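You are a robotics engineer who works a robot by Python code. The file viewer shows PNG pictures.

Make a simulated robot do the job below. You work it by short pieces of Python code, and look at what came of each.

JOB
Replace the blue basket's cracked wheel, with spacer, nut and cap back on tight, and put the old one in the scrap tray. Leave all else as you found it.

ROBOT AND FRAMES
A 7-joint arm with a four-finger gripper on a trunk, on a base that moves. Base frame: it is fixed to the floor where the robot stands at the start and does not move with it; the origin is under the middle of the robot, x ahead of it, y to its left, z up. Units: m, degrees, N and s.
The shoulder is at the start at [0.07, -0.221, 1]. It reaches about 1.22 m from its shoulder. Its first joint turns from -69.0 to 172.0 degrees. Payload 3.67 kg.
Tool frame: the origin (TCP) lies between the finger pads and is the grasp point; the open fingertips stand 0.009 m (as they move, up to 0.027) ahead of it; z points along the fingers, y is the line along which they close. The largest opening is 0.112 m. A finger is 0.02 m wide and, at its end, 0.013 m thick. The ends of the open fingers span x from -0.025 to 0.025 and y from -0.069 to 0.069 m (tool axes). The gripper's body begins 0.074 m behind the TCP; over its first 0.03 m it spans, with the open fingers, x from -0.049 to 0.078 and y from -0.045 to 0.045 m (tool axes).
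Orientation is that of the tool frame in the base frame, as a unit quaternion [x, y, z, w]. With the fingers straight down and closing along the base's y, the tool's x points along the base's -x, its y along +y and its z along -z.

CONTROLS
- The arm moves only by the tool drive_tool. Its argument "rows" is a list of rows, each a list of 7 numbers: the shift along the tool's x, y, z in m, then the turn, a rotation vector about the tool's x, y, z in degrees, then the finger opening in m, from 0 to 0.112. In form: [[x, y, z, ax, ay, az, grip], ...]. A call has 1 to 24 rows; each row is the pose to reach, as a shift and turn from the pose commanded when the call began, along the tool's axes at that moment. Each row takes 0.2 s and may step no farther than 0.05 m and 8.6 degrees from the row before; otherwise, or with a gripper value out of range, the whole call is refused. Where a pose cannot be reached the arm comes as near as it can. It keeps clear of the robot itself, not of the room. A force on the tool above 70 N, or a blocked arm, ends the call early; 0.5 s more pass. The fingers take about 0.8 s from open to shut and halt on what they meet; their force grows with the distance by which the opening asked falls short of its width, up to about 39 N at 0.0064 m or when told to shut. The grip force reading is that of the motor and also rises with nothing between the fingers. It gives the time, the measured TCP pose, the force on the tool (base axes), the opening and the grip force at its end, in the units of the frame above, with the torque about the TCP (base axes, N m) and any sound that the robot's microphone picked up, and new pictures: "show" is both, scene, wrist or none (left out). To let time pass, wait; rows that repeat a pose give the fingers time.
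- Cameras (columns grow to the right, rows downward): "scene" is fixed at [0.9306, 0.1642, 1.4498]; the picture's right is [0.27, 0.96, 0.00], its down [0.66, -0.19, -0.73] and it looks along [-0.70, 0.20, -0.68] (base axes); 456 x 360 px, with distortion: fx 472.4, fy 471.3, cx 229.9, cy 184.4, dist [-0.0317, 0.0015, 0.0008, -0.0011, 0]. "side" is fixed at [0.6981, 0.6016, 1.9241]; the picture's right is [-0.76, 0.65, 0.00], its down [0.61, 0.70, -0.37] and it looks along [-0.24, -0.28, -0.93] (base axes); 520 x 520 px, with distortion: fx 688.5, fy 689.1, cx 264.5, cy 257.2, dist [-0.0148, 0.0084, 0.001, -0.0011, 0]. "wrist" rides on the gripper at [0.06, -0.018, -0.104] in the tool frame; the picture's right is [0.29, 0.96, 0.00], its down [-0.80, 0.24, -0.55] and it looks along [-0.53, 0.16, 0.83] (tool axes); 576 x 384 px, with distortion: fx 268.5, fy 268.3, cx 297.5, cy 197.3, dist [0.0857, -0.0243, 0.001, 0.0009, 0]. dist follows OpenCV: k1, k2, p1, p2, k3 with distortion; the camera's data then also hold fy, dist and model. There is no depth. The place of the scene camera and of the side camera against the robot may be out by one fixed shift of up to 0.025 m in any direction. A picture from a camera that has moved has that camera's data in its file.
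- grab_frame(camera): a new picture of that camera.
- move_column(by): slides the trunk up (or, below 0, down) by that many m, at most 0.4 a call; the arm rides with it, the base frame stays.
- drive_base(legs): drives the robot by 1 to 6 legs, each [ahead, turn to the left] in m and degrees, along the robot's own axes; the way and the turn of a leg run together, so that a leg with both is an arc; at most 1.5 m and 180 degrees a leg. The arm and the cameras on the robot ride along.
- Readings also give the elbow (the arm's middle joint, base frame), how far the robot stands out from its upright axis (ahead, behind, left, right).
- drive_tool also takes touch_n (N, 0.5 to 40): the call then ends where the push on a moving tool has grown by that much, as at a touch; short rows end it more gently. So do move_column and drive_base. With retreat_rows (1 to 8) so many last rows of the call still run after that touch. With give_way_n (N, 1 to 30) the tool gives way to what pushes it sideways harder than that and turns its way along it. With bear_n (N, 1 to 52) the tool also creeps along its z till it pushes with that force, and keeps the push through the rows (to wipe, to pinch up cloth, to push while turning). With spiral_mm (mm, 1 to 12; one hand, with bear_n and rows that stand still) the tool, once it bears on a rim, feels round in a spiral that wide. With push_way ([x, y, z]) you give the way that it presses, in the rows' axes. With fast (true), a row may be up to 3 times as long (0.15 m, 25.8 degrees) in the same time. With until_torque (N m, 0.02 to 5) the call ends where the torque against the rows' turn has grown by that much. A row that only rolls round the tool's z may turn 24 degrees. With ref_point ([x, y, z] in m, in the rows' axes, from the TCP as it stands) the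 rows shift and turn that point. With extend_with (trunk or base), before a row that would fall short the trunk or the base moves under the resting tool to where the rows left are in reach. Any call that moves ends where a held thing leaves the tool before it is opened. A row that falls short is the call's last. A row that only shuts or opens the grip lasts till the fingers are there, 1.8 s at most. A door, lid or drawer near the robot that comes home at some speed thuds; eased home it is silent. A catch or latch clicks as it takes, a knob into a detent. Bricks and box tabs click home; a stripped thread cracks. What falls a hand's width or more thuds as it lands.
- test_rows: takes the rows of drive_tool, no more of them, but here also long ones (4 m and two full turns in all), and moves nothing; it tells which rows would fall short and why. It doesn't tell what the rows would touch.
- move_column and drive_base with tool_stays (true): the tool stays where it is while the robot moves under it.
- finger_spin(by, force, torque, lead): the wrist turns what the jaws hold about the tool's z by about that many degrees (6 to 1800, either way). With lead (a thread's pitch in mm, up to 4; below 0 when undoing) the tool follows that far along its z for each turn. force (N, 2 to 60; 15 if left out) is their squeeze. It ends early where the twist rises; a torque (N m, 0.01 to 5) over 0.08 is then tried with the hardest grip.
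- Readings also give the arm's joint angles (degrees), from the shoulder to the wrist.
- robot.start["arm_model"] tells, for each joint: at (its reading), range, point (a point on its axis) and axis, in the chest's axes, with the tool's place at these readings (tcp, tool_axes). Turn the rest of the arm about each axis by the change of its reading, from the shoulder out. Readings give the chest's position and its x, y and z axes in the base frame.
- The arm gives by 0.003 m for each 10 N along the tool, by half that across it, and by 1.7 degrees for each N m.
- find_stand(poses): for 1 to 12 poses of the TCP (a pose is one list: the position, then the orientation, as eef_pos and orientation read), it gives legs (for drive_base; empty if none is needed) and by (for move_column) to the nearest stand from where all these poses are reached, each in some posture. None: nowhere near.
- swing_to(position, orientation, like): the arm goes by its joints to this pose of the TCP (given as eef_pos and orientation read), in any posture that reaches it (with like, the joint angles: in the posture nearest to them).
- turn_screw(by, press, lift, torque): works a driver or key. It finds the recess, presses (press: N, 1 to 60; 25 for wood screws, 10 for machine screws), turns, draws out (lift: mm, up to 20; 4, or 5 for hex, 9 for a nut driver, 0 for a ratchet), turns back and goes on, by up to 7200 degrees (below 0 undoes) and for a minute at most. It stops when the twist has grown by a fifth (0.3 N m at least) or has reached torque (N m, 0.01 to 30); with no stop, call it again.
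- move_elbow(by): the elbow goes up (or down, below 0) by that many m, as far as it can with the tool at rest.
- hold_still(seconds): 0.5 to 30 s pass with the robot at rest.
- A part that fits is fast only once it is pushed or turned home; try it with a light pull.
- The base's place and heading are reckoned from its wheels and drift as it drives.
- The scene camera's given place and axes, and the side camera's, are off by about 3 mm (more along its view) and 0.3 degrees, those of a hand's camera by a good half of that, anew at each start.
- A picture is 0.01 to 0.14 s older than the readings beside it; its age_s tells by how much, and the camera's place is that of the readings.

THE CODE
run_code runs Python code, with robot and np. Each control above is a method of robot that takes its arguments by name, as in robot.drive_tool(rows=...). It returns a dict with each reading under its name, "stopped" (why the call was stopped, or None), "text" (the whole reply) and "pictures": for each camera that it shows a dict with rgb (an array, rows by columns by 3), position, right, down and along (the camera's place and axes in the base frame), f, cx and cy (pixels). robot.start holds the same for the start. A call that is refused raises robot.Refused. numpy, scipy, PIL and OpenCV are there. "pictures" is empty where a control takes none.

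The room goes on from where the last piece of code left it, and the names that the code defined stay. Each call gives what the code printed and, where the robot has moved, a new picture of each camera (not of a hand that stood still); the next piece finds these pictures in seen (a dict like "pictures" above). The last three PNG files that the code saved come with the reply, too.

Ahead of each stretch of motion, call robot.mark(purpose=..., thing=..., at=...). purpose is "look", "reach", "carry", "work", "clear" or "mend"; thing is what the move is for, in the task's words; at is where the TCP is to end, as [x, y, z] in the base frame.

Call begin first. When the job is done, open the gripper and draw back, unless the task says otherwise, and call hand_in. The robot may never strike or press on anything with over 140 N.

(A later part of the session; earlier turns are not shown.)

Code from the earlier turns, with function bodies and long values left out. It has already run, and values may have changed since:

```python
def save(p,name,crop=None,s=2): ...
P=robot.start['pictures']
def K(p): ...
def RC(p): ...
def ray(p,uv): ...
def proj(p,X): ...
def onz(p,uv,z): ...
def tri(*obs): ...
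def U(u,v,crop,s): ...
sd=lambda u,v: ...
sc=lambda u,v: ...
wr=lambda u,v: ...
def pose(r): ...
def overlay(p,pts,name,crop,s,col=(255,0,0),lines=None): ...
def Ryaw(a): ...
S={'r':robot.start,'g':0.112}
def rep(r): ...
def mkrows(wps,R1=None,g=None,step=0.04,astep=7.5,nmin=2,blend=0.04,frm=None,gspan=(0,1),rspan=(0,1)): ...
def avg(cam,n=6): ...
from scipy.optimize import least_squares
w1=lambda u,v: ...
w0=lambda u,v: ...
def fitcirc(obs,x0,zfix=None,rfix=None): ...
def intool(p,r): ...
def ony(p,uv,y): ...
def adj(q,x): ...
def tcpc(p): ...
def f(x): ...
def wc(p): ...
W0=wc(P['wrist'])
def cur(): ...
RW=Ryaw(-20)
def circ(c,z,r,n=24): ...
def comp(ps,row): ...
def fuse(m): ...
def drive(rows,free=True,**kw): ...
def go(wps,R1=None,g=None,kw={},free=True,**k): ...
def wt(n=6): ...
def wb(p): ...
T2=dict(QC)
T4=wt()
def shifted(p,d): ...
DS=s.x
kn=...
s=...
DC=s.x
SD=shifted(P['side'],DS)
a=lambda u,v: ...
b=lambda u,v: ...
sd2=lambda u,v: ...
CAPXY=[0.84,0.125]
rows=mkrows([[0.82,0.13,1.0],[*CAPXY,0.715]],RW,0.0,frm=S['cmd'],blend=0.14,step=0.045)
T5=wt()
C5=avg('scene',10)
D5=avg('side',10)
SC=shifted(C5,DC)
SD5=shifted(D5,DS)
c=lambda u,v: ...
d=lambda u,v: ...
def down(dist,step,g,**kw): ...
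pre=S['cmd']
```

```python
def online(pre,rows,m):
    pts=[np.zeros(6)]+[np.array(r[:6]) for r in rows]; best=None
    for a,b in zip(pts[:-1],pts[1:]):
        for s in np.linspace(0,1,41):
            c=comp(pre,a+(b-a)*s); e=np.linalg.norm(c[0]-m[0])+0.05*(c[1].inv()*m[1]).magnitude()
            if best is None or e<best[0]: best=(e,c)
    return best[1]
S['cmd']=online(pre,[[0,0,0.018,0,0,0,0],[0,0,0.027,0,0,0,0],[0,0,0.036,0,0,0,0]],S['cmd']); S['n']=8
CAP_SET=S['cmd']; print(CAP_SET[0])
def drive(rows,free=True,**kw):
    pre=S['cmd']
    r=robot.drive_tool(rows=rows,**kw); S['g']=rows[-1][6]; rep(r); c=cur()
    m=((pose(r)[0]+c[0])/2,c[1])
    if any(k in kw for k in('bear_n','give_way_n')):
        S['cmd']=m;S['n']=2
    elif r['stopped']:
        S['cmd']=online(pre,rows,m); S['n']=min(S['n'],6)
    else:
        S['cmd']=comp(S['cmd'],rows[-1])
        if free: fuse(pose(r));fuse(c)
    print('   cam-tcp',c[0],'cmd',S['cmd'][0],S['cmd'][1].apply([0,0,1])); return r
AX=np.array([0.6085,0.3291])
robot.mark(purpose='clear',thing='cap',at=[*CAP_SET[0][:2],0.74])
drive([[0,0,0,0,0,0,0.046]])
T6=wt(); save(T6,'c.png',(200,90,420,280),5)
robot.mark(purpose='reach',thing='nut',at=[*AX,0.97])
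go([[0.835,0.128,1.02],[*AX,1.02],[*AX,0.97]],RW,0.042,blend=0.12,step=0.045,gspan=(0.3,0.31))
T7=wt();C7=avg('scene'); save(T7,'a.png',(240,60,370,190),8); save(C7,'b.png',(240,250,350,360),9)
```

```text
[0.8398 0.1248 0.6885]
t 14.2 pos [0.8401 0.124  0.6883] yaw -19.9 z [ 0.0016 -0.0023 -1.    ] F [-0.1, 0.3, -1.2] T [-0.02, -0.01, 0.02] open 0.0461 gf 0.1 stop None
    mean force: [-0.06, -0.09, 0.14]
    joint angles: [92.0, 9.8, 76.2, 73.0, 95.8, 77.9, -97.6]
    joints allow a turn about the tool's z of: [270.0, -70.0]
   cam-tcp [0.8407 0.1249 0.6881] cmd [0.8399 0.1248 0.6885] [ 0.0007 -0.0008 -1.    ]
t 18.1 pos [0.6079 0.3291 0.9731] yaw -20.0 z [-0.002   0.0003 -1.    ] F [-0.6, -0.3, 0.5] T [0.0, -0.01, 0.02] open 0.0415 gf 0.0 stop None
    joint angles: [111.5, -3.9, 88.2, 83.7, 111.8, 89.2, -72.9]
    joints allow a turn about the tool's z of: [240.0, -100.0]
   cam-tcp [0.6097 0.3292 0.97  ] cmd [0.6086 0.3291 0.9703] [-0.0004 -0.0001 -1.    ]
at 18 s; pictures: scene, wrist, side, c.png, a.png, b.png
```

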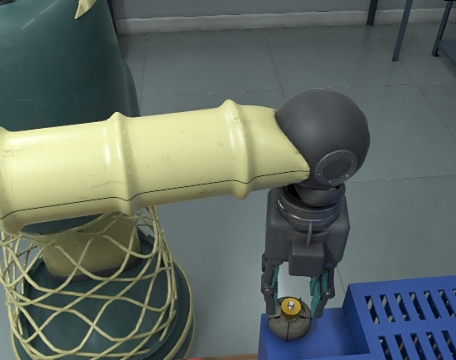

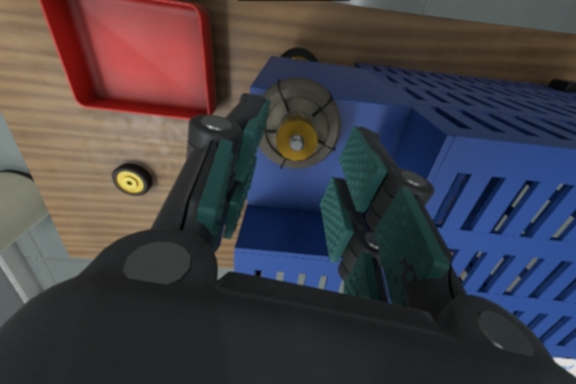

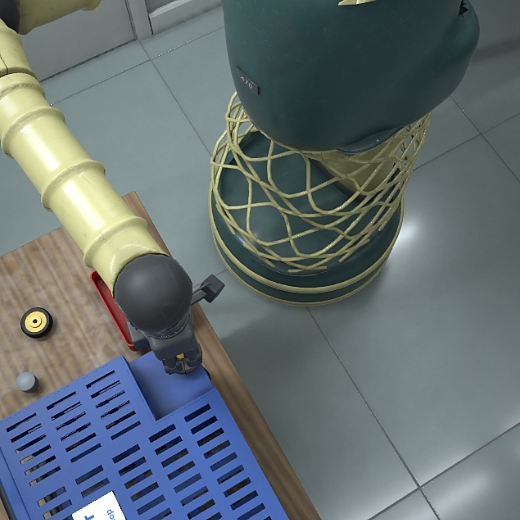

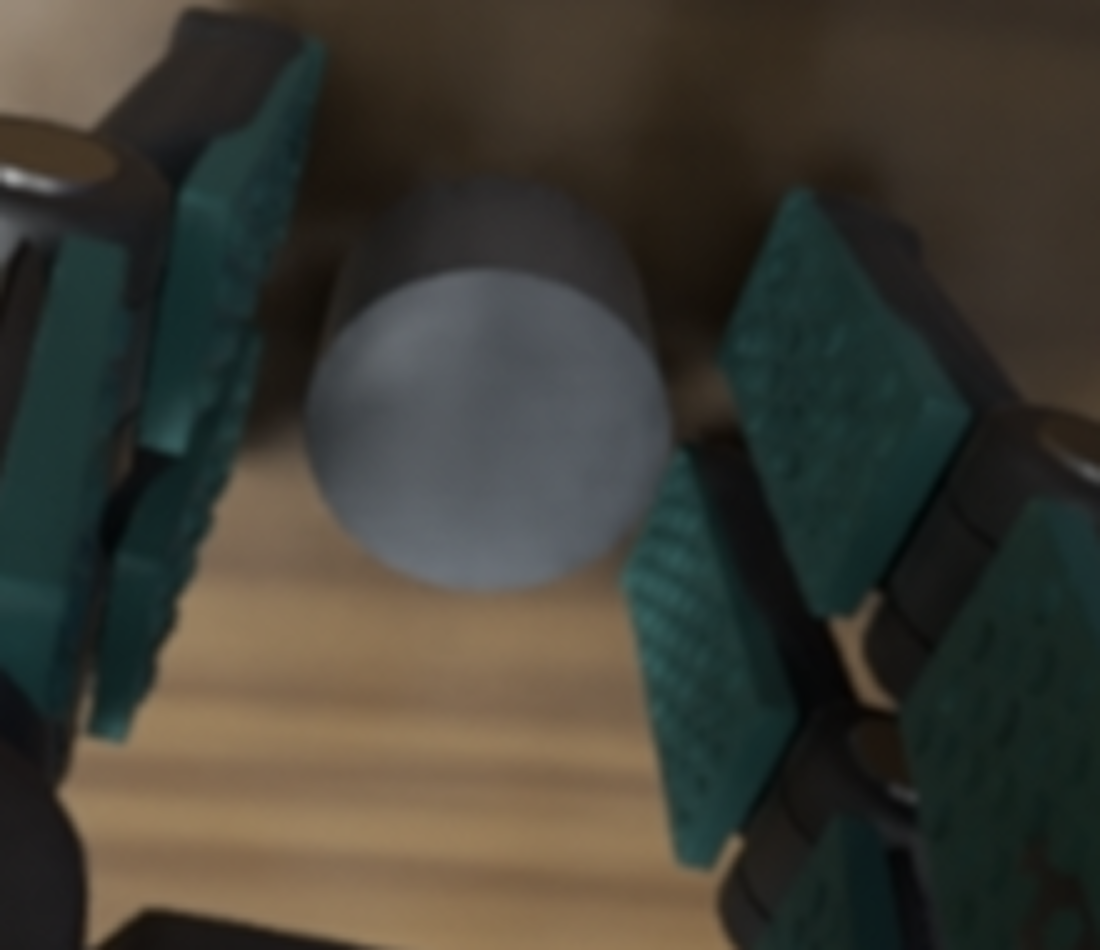

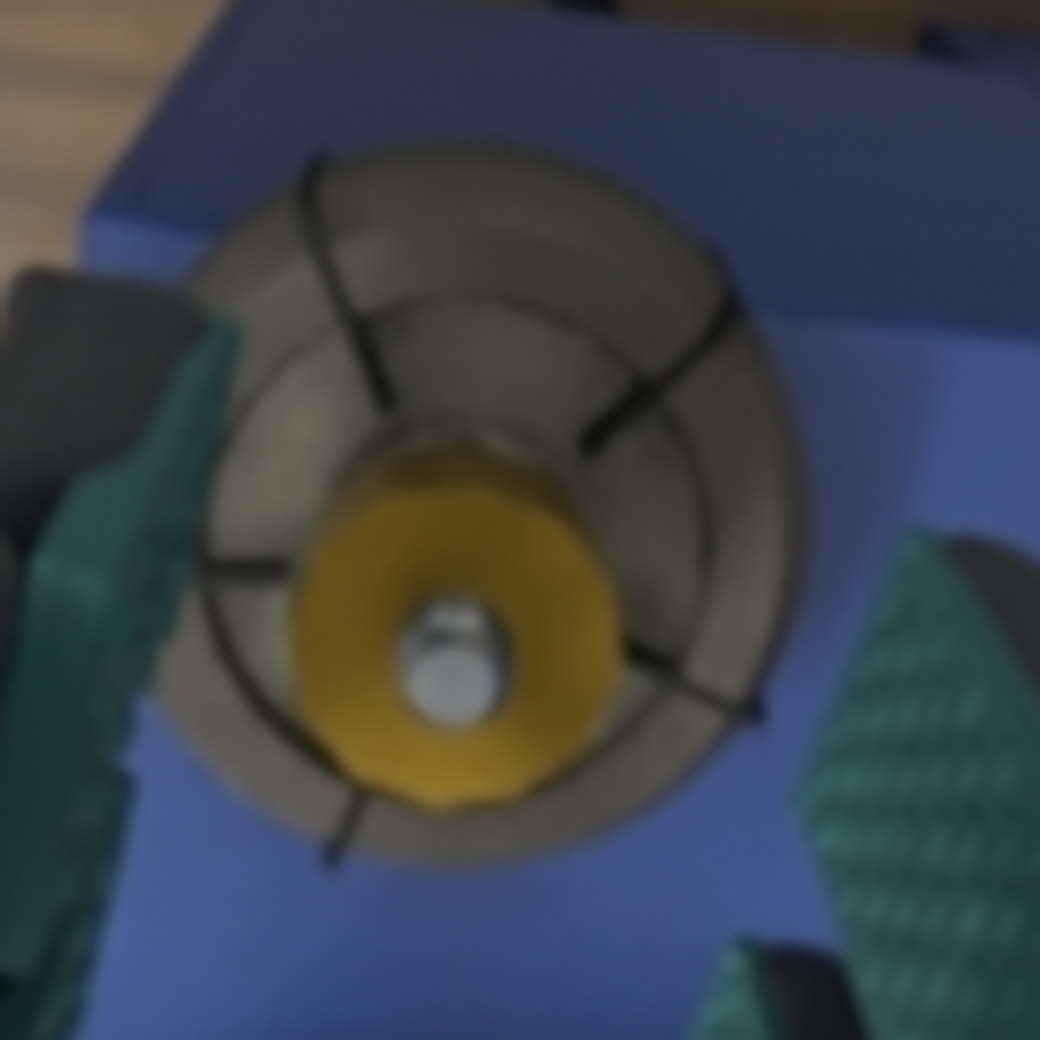

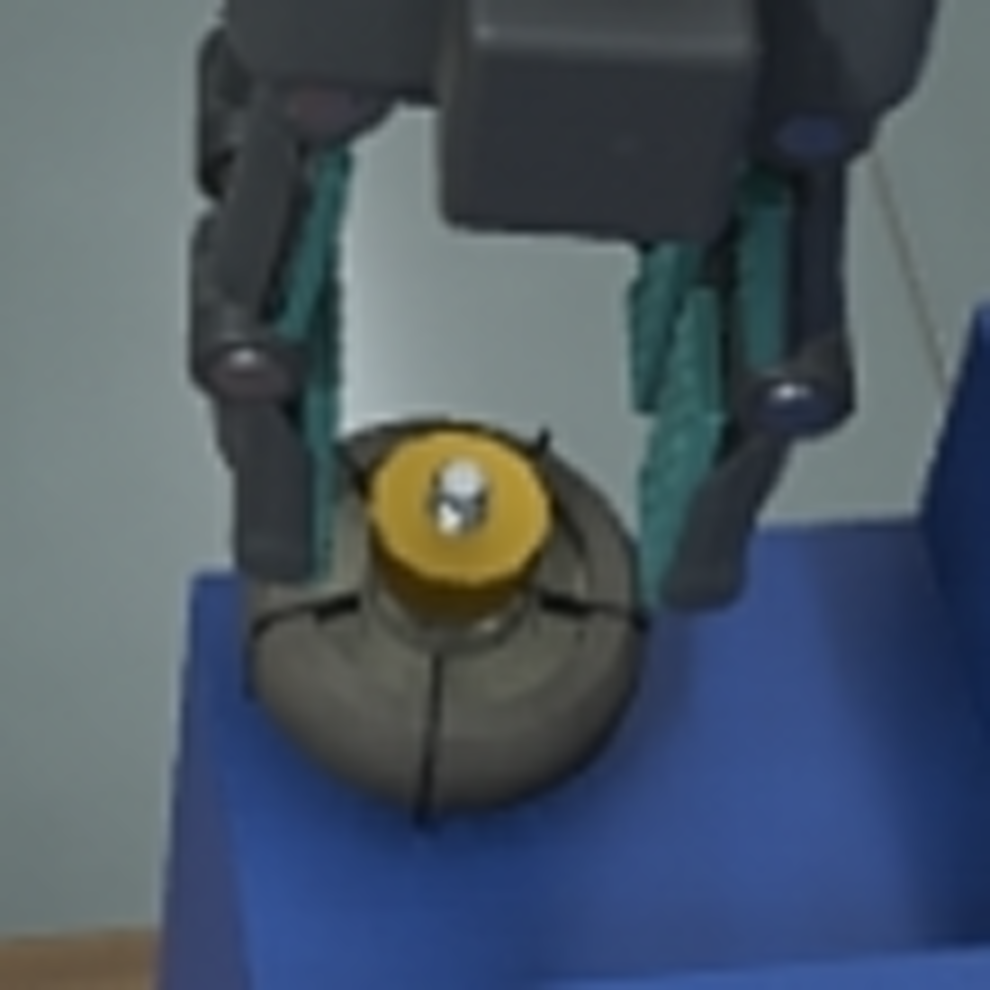

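```python
B7=wb(T7); e=lambda u,v:(B7,U(u,v,(240,60),8))
on=[e(*q) for q in[(441,811),(523,795),(585,745),(621,665),(618,595),(560,520),(475,483),(395,488),(325,545),(291,620),(305,705),(362,778)]]
print('nut',fitcirc(on,[.61,.33,.92,.013],zfix=0.923))
print('tip',tri(e(452,686),c(472,298),d(427,380)), onz(*e(452,686),0.9305))
def zat(ob,rad,near=True,ax=None):
    ax=AX if ax is None else ax
    o,dd=ray(*ob); a_=dd[:2]@dd[:2]; b_=2*dd[:2]@(o[:2]-ax); c_=(o[:2]-ax)@(o[:2]-ax)-rad**2
    s=(-b_+(-1 if near else 1)*np.sqrt(b_*b_-4*a_*c_))/(2*a_); return round(float((o+s*dd)[2]),4)
for rad in(0.010,0.011,0.012,0.013):
    print(rad,'wrist: top',zat(e(455,483),rad),'brass end',zat(e(455,443),rad),'grey end',zat(e(455,415),rad),'| scene top',zat(c(460,452),rad),'brass end',zat(c(452,515),rad),'shiny end',zat(c(450,540),rad),'boss',zat(c(448,555),rad))
print('wheel ring',fitcirc([e(*q) for q in[(460,296),(712,540),(205,570),(600,345),(280,355),(270,715),(640,730)]]+[c(*q) for q in[(240,420),(275,350),(657,440),(630,370)]],[.61,.33,.9,.02]))
im=T7['rgb'][95:170,262:335].astype(float); im=np.clip((im-20)*2.4,0,255).astype(np.uint8); save(im,'a.png',None,13)
im=C5['rgb'][293:328,273:308].astype(float); im=np.clip((im-20)*2,0,255).astype(np.uint8); save(im,'b.png',None,24)
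```

```text
nut (array([0.6074, 0.3283, 0.92  , 0.0124]), array([ 0.48,  0.15, -0.23, -0.22,  0.06, -0.14,  0.1 ,  0.41, -0.09,
       -0.12, -0.37, -0.02]))
tip (array([0.6079, 0.3287, 0.9293]), [0.0008, 0.0007, 0.0004]) [0.6069 0.3281 0.9305]
0.01 wrist: top 0.9117 brass end 0.9018 grey end 0.8942 | scene top 0.9188 brass end 0.9072 shiny end 0.9025 boss 0.8996
0.011 wrist: top 0.9149 brass end 0.9051 grey end 0.8977 | scene top 0.9204 brass end 0.9088 shiny end 0.9042 boss 0.9013
0.012 wrist: top 0.9181 brass end 0.9085 grey end 0.9012 | scene top 0.922 brass end 0.9105 shiny end 0.9058 boss 0.903
0.013 wrist: top 0.9212 brass end 0.9118 grey end 0.9047 | scene top 0.9236 brass end 0.9121 shiny end 0.9075 boss 0.9047
wheel ring (array([0.6084, 0.3288, 0.9028, 0.021 ]), array([ 0.13, -0.78,  0.18, -0.58,  1.  , -0.09, -0.33, -0.13, -0.81,
        0.61,  0.81]))
at 18 s; pictures: a.png, b.png
```

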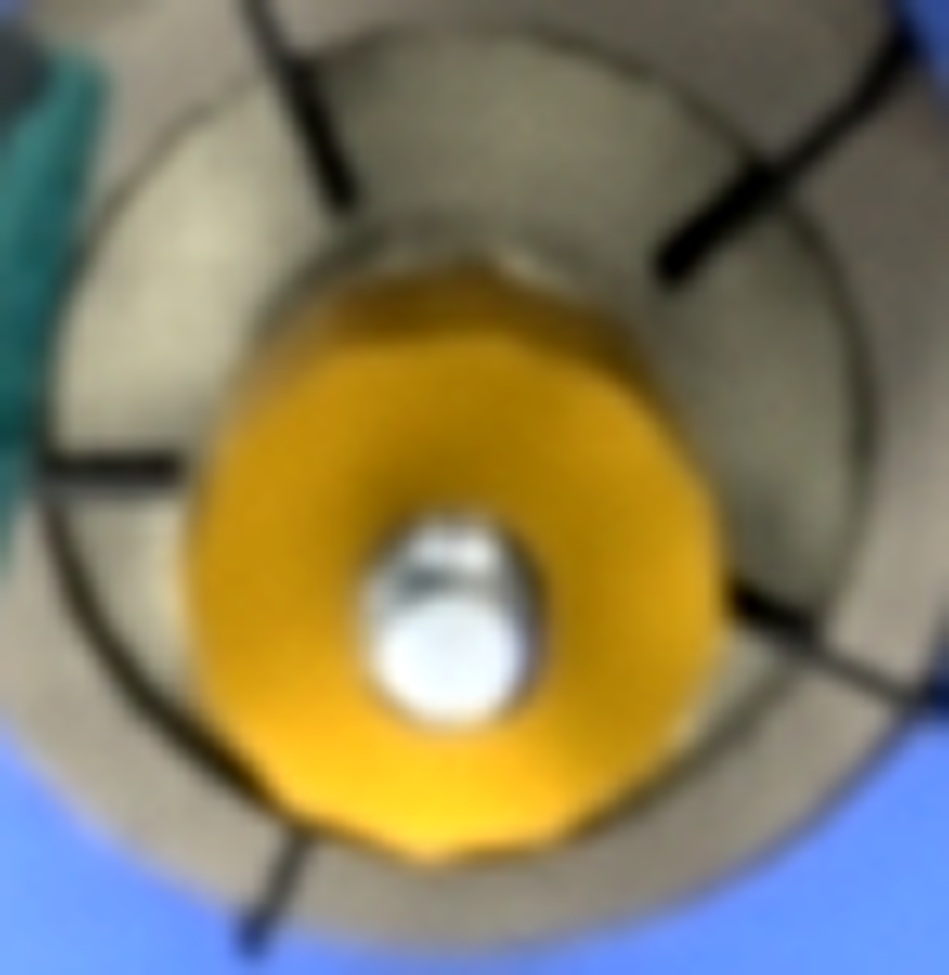

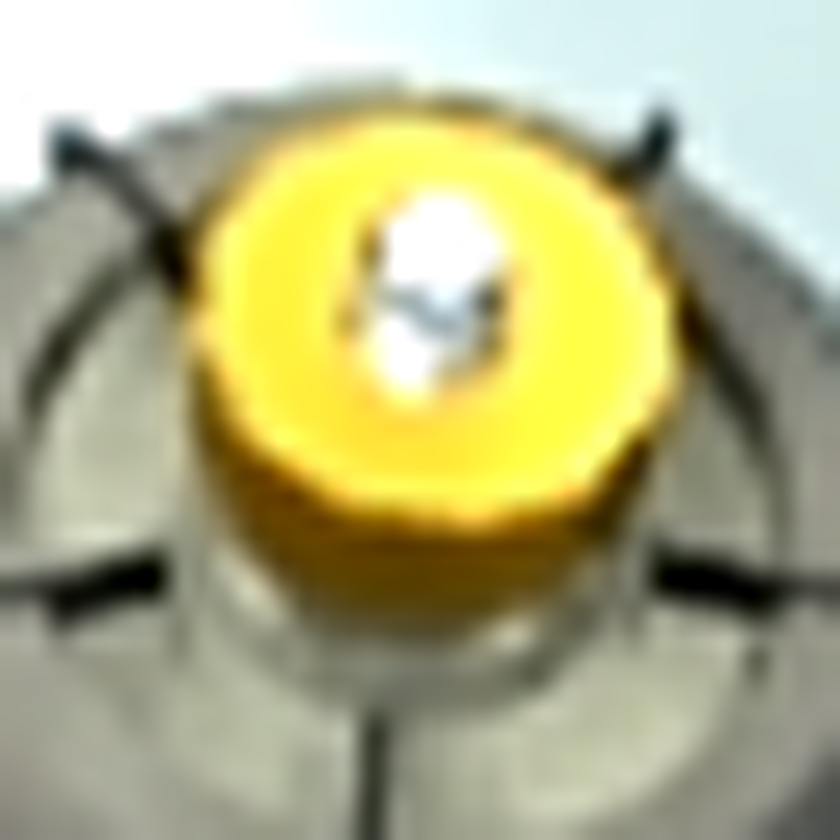

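```python
GX=np.array([0.6072,0.3285])
robot.mark(purpose='reach',thing='nut',at=[*GX,0.9405])
go([[*GX,0.9405]],RW,0.034,step=0.015)
T8=wt();C8=avg('scene'); 
def bright(p,k=2.0,o=10): return np.clip((p['rgb'].astype(float)-o)*k,0,255).astype(np.uint8)
def ov(p,pts,name,crop,s,k=1.8):
    q=dict(p); q['rgb']=bright(p,k); overlay(q,pts,name,crop,s)
ov(T8,circ([-0.001,0.0003],0.018,0.0126),'a.png',(235,95,365,225),8); save(C8,'b.png',(240,250,350,360),9)
```

```text
t 18.9 pos [0.6063 0.3287 0.9424] yaw -20.1 z [-0.002   0.0003 -1.    ] F [-0.1, 0.1, 0.1] T [0.0, 0.01, 0.02] open 0.0343 gf 0.0 stop None
    joint angles: [110.0, -3.8, 86.8, 85.2, 110.4, 87.3, -72.0]
    joints allow a turn about the tool's z of: [250.0, -100.0]
   cam-tcp [0.6074 0.3288 0.9409] cmd [0.6071 0.3286 0.9407] [-0.0004  0.0001 -1.    ]
at 19 s; pictures: scene, wrist, side, a.png, b.png
```

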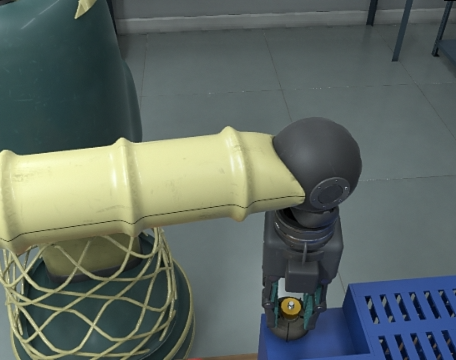

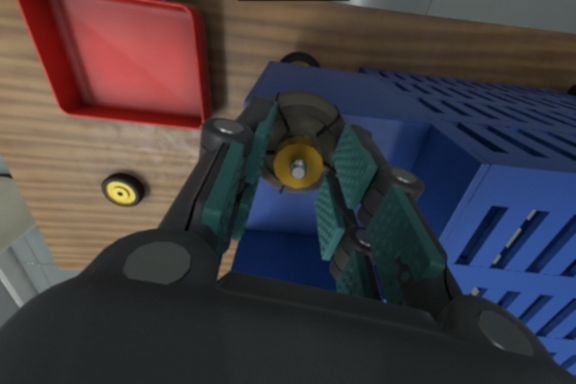

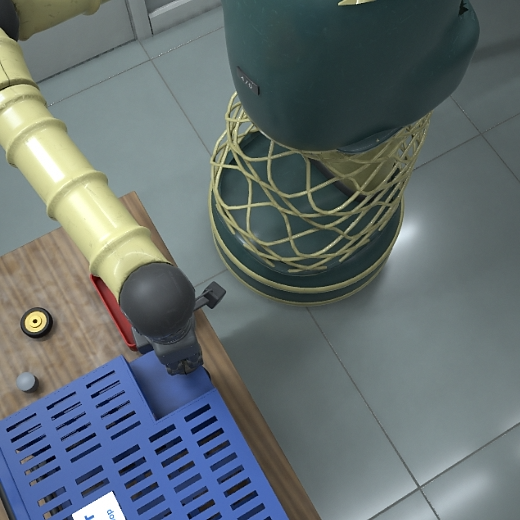

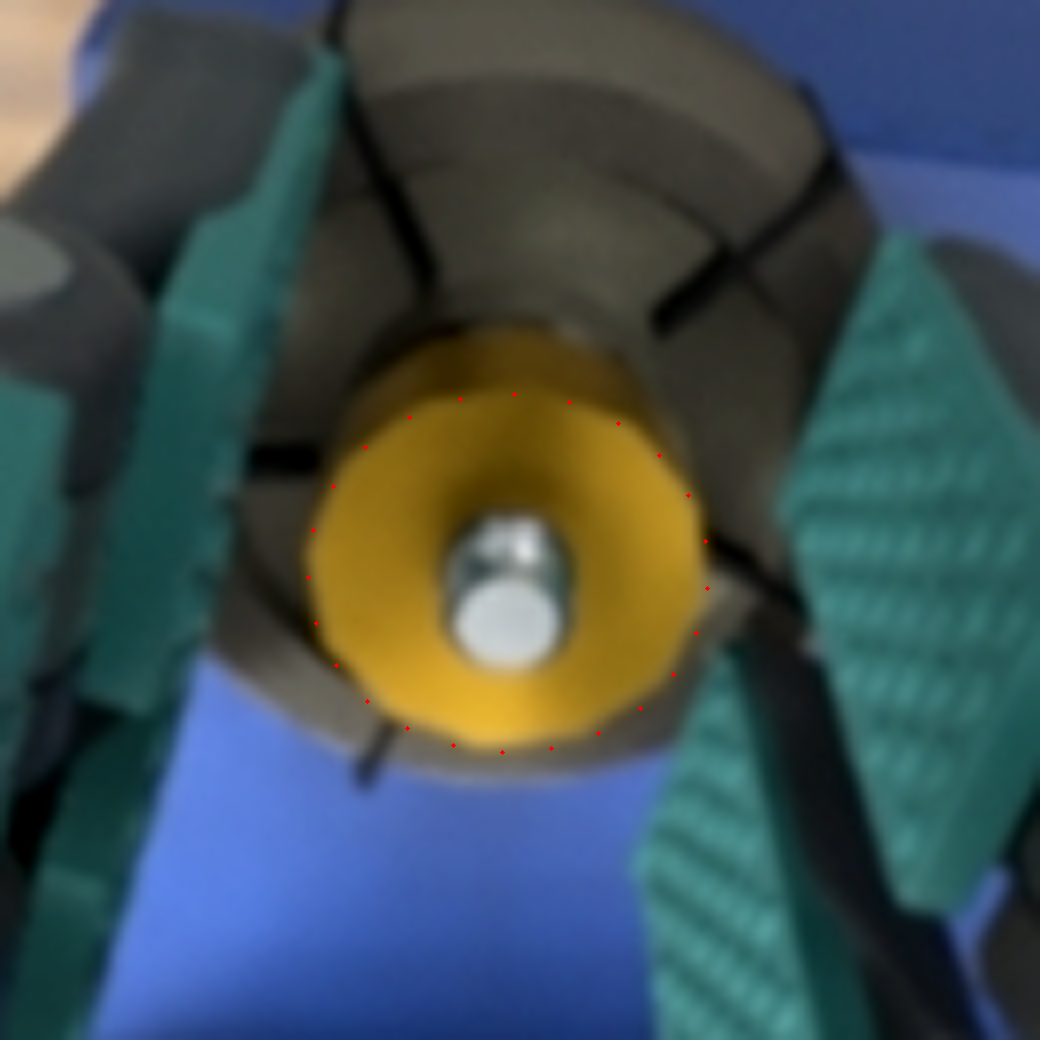

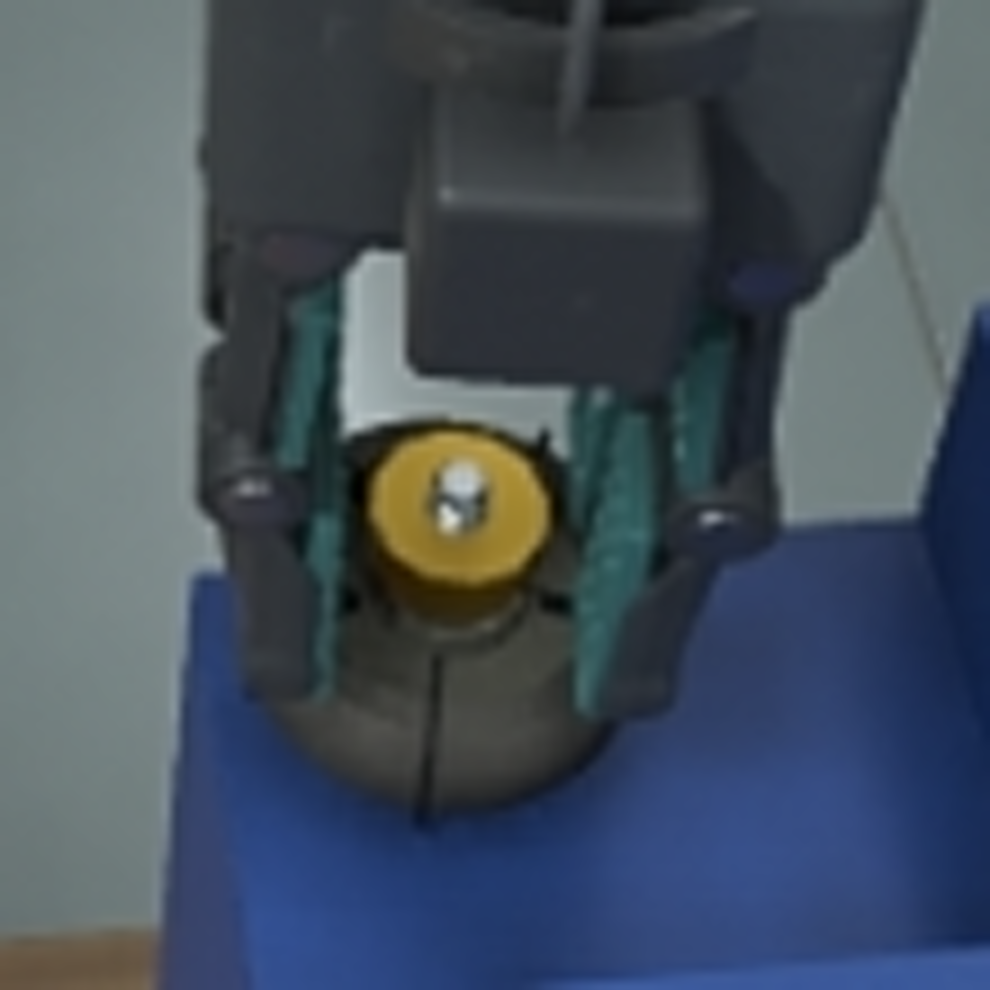

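```python
NUT0=S['cmd']
def spin(**kw):
    r=robot.finger_spin(**kw); rep(r); c=cur()
    S['cmd']=((pose(r)[0]+c[0])/2,c[1]);S['n']=2;S['g']=r['opening']
    print('   cam-tcp',c[0],c[1].apply([0,0,1])); return r
robot.mark(purpose='work',thing='nut',at=[*GX,0.955])
r=spin(by=-720,force=20,torque=0.8,lead=-1.25)
T9=wt();C9=avg('scene'); ov(T9,circ([-0.001,0.0003],0.018,0.0126),'a.png',(235,95,365,225),8); save(C9,'b.png',(240,250,350,360),9)
```

```text
t 56.6 pos [0.6102 0.3262 0.9448] yaw -19.7 z [ 0.0003 -0.0102 -0.9999] F [0.1, 0.8, -0.1] T [0.02, 0.0, -0.03] open 0.0332 gf 0.0 stop None
    mean force: [-0.43, -0.1, 0.28]
    joint angles: [109.3, -3.8, 87.7, 84.8, 109.6, 88.8, -72.4]
    fingers rolled: -720.0
    strokes: 5
   cam-tcp [0.6096 0.3259 0.944 ] [-0.0014 -0.0109 -0.9999]
at 57 s; pictures: scene, wrist, side, a.png, b.png
```

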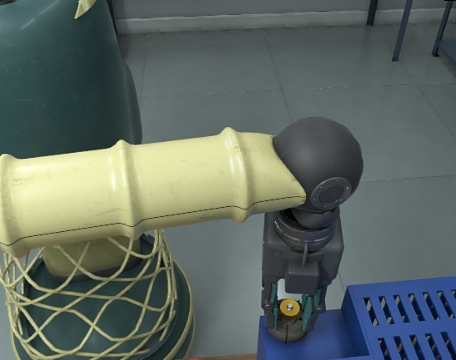

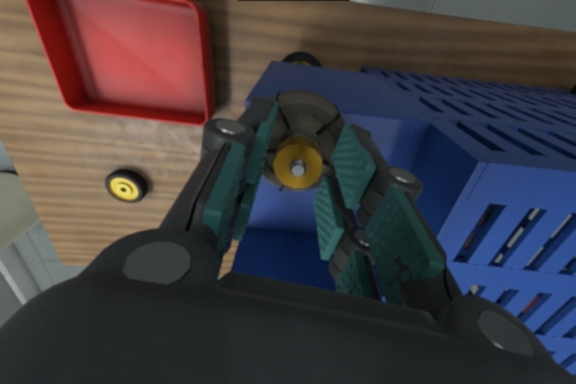

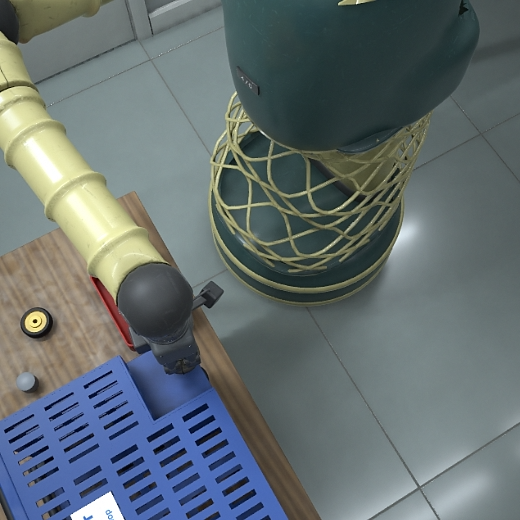

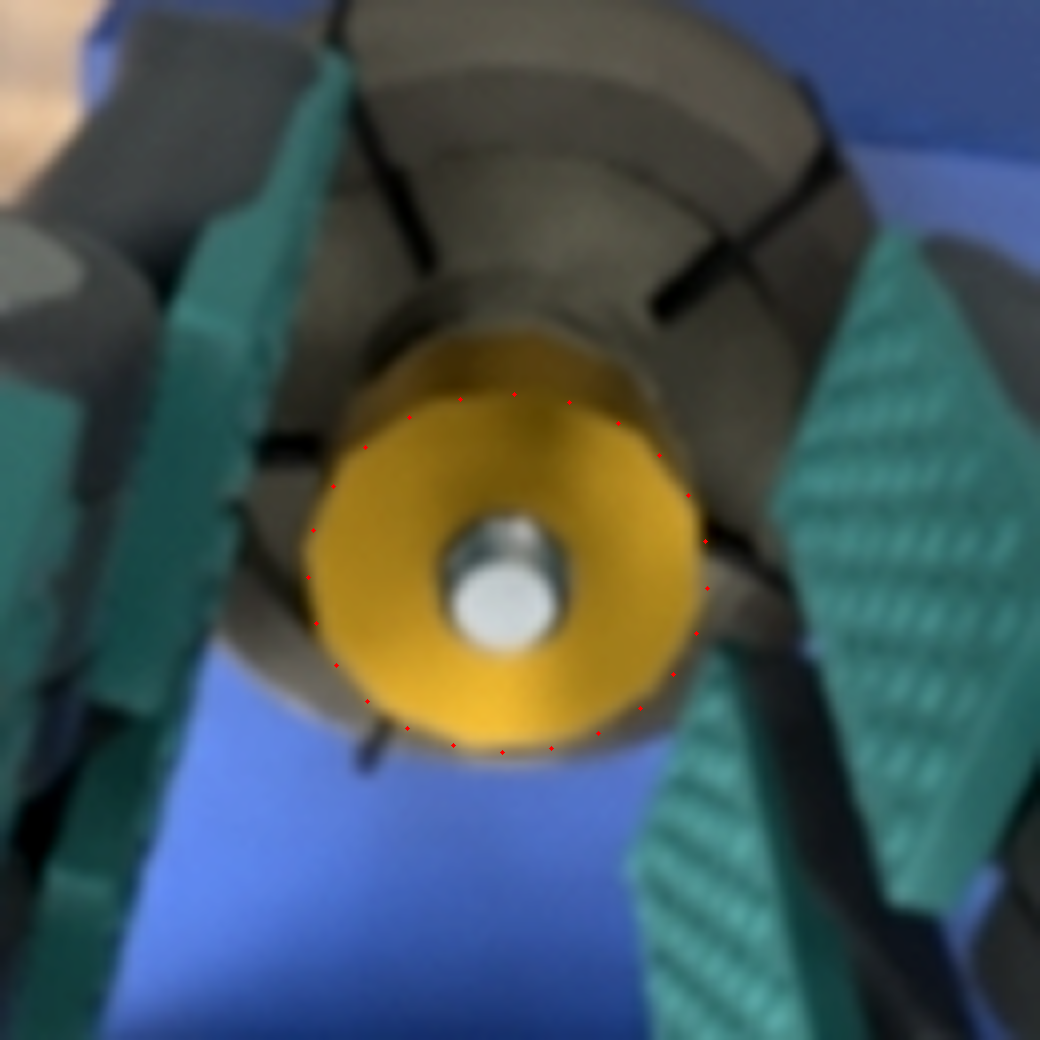

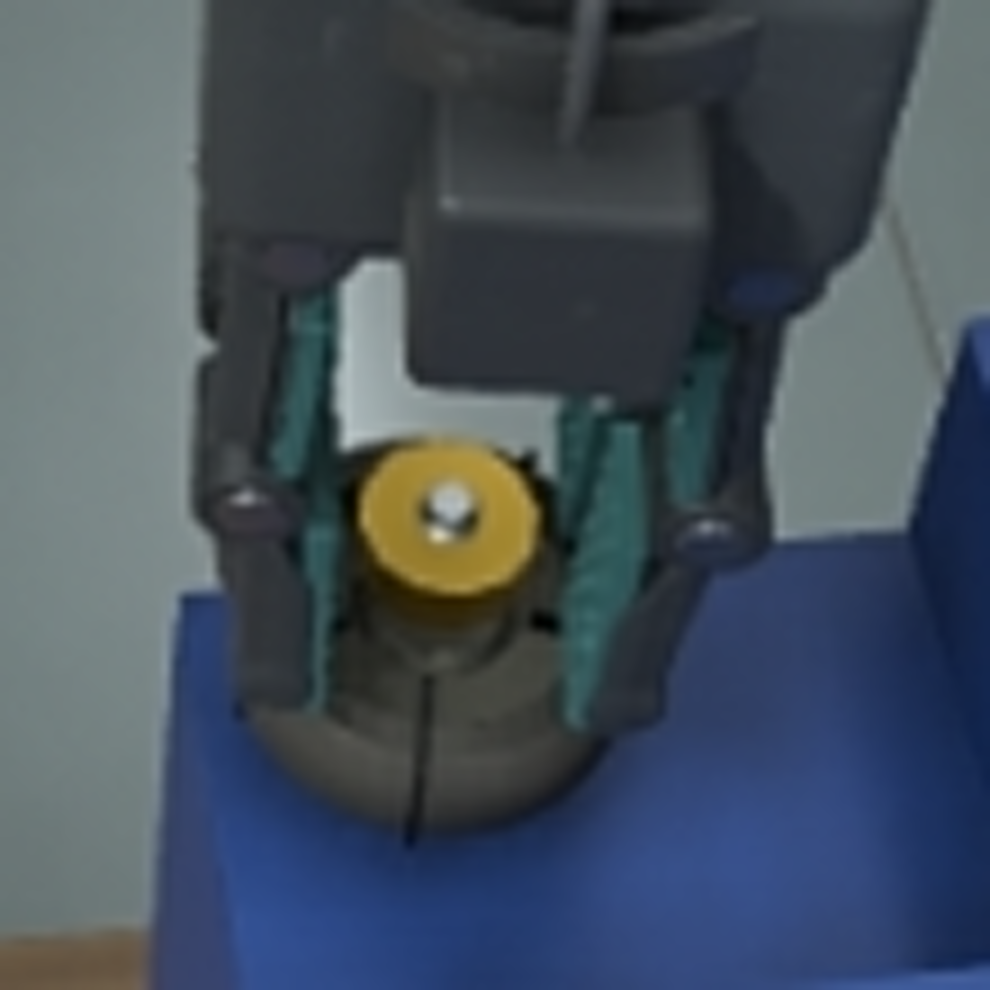

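```python
def upright(zref=0.022,g=None,dxy=(0,0),dz=0):
    t,R=S['cmd']; y=R.apply([0,1,0]); Rn=Ryaw(np.degrees(np.arctan2(-y[0],y[1])))
    c=t+R.apply([dxy[0],dxy[1],zref+dz]); return go([c-Rn.apply([0,0,zref])],Rn,g,nmin=1)
upright()
r=spin(by=-1440,force=15,torque=0.3,lead=-1.35)
T10=wt();C10=avg('scene'); ov(T10,circ([-0.001,0.0003],0.018,0.0126),'a.png',(235,95,365,225),8); save(C10,'b.png',(240,250,350,360),9)
```

```text
t 57.1 pos [0.6082 0.3241 0.9459] yaw -19.7 z [-0.0003 -0.002  -1.    ] F [-0.1, -0.9, -0.1] T [0.04, -0.03, 0.02] open 0.0332 gf 0.0 stop None
    joint angles: [109.3, -3.4, 87.8, 85.3, 109.5, 88.4, -72.2]
    joints allow a turn about the tool's z of: [260.0, -100.0]
   cam-tcp [0.6102 0.3243 0.9446] cmd [0.6095 0.325  0.9448] [ 0.0001 -0.0001 -1.    ]
t 88.6 pos [0.6124 0.3238 0.9534] yaw 61.2 z [-0.0083 -0.0096 -0.9999] F [0.1, 0.1, -1.0] T [0.0, 0.01, 0.0] open 0.022 gf 38.6 stop it has come off its thread and is still held
    joint angles: [104.2, -3.7, 94.2, 84.3, 104.4, 95.1, -152.2]
    fingers rolled: -800.0
    strokes: 5
    stopped: it has come off its thread and is still held
   cam-tcp [0.6137 0.3241 0.9521] [-0.0084 -0.0081 -0.9999]
at 89 s; pictures: scene, wrist, side, a.png, b.png
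```

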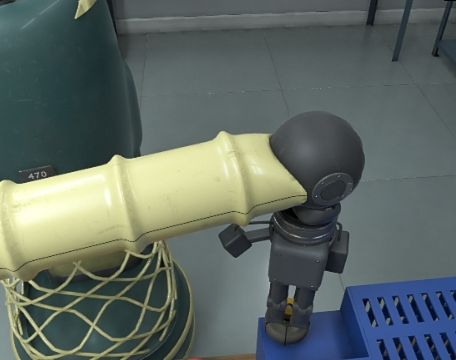

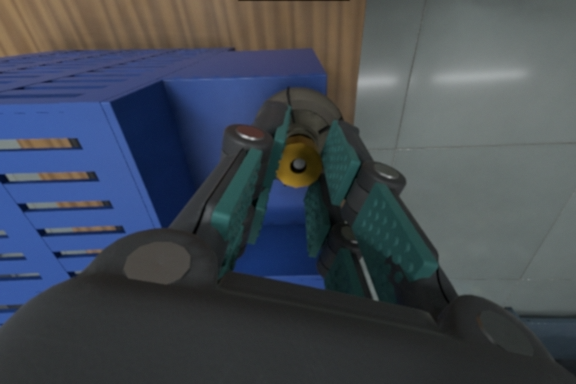

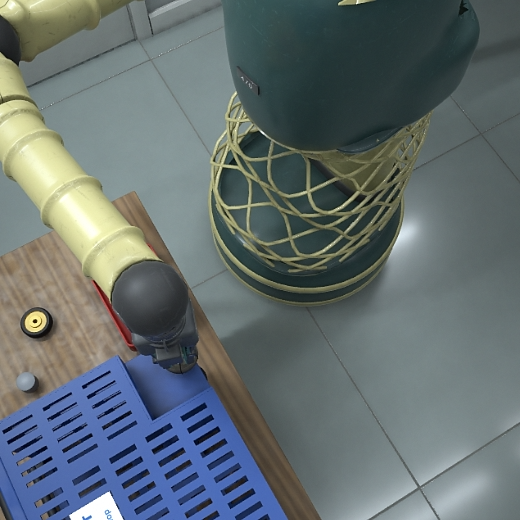

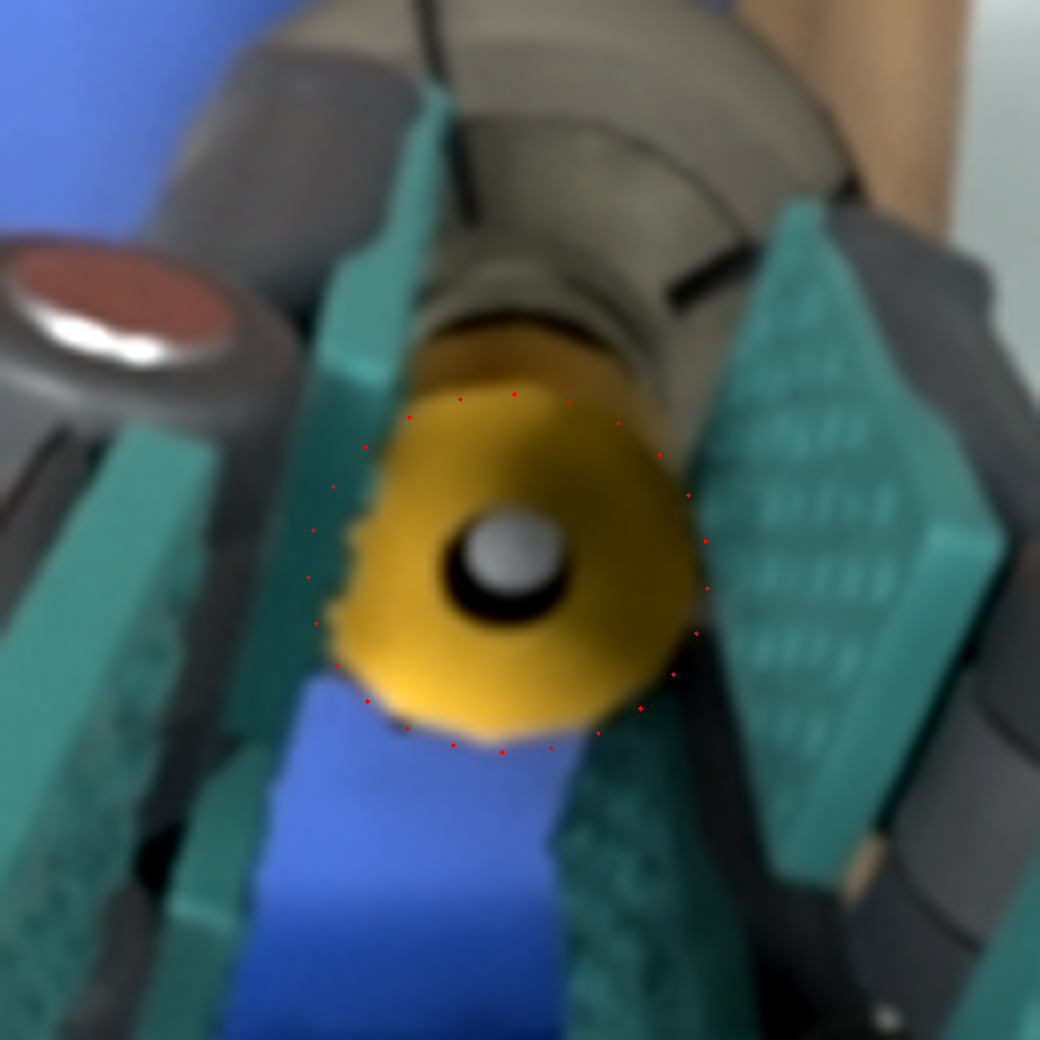

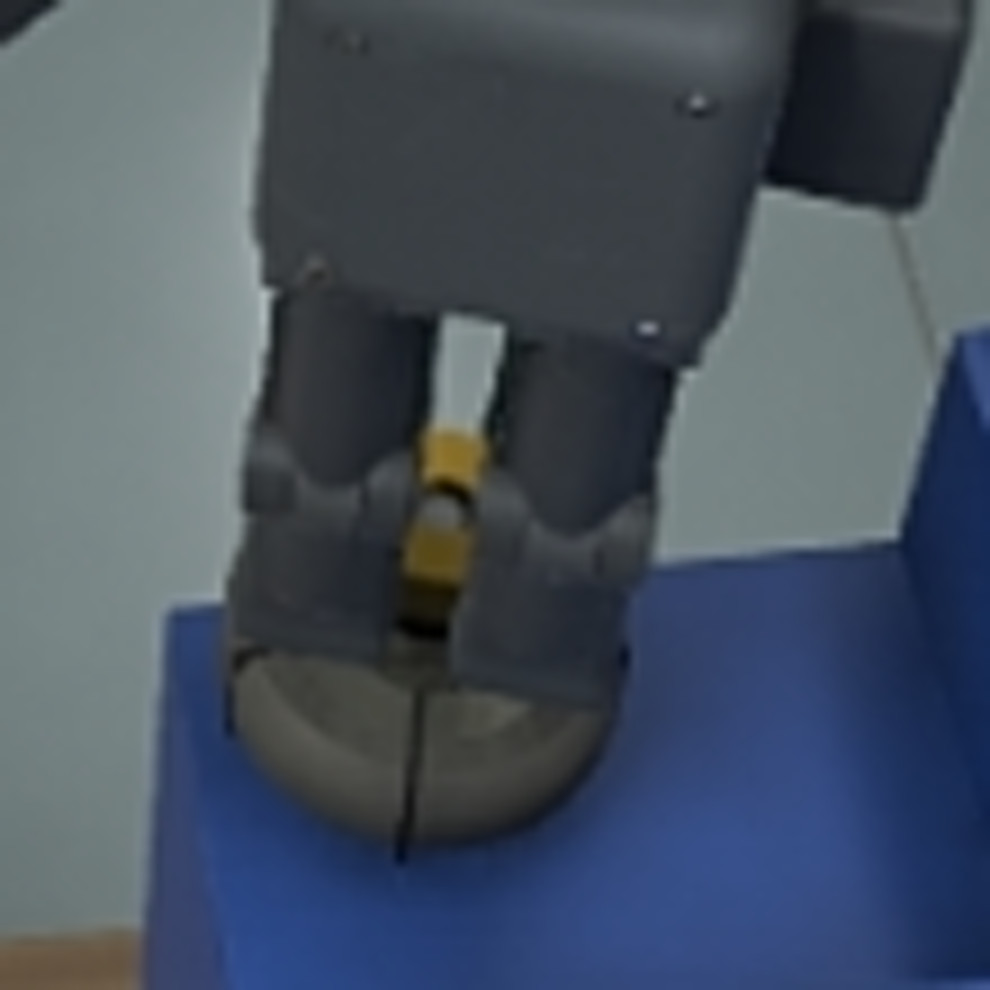

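```python
NUT_OFF=S['cmd']; S['g']=0.0
NUTXY=[0.78,0.138]
robot.mark(purpose='carry',thing='nut',at=[*NUTXY,0.685])
r=down(-0.018,0.006,0.0,touch_n=8)
assert not r['stopped']
t=S['cmd'][0]
go([[t[0],t[1],1.01],[0.765,0.145,1.01],[*NUTXY,0.70]],RW,0.0,blend=0.12,step=0.045,rspan=(0.05,0.85))
T11=wt();C11=avg('scene',10);D11=avg('side',10); ov(T11,circ([-0.001,0.0003],0.018,0.0126),'a.png',(235,95,365,225),8); save(C11,'b.png',(255,280,330,355),13); save(D11,'c.png',(150,322,215,387),14)
```

```text
t 89.7 pos [0.6111 0.3234 0.9716] yaw 61.2 z [-0.0083 -0.0096 -0.9999] F [-0.1, -0.4, 0.0] T [-0.01, -0.01, 0.01] open 0.022 gf 38.7 stop None
    joint angles: [105.3, -3.8, 95.1, 83.6, 105.3, 96.1, -152.5]
    joints allow a turn about the tool's z of: [330.0, -20.0]
   cam-tcp [0.6132 0.3235 0.9705] cmd [0.6127 0.3238 0.9709] [-0.0083 -0.0085 -0.9999]
t 93.4 pos [0.7782 0.1381 0.6997] yaw -20.0 z [-0.0023 -0.0016 -1.    ] F [-0.1, -1.0, 0.3] T [-0.03, 0.02, 0.01] open 0.022 gf 39.3 stop None
    joint angles: [93.0, 11.9, 77.9, 83.1, 94.4, 79.1, -89.6]
    joints allow a turn about the tool's z of: [260.0, -80.0]
   cam-tcp [0.7783 0.1379 0.6978] cmd [0.7794 0.138  0.6996] [-0.0009 -0.0005 -1.    ]
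at 93 s; pictures: scene, wrist, side, a.png, b.png, c.png
```

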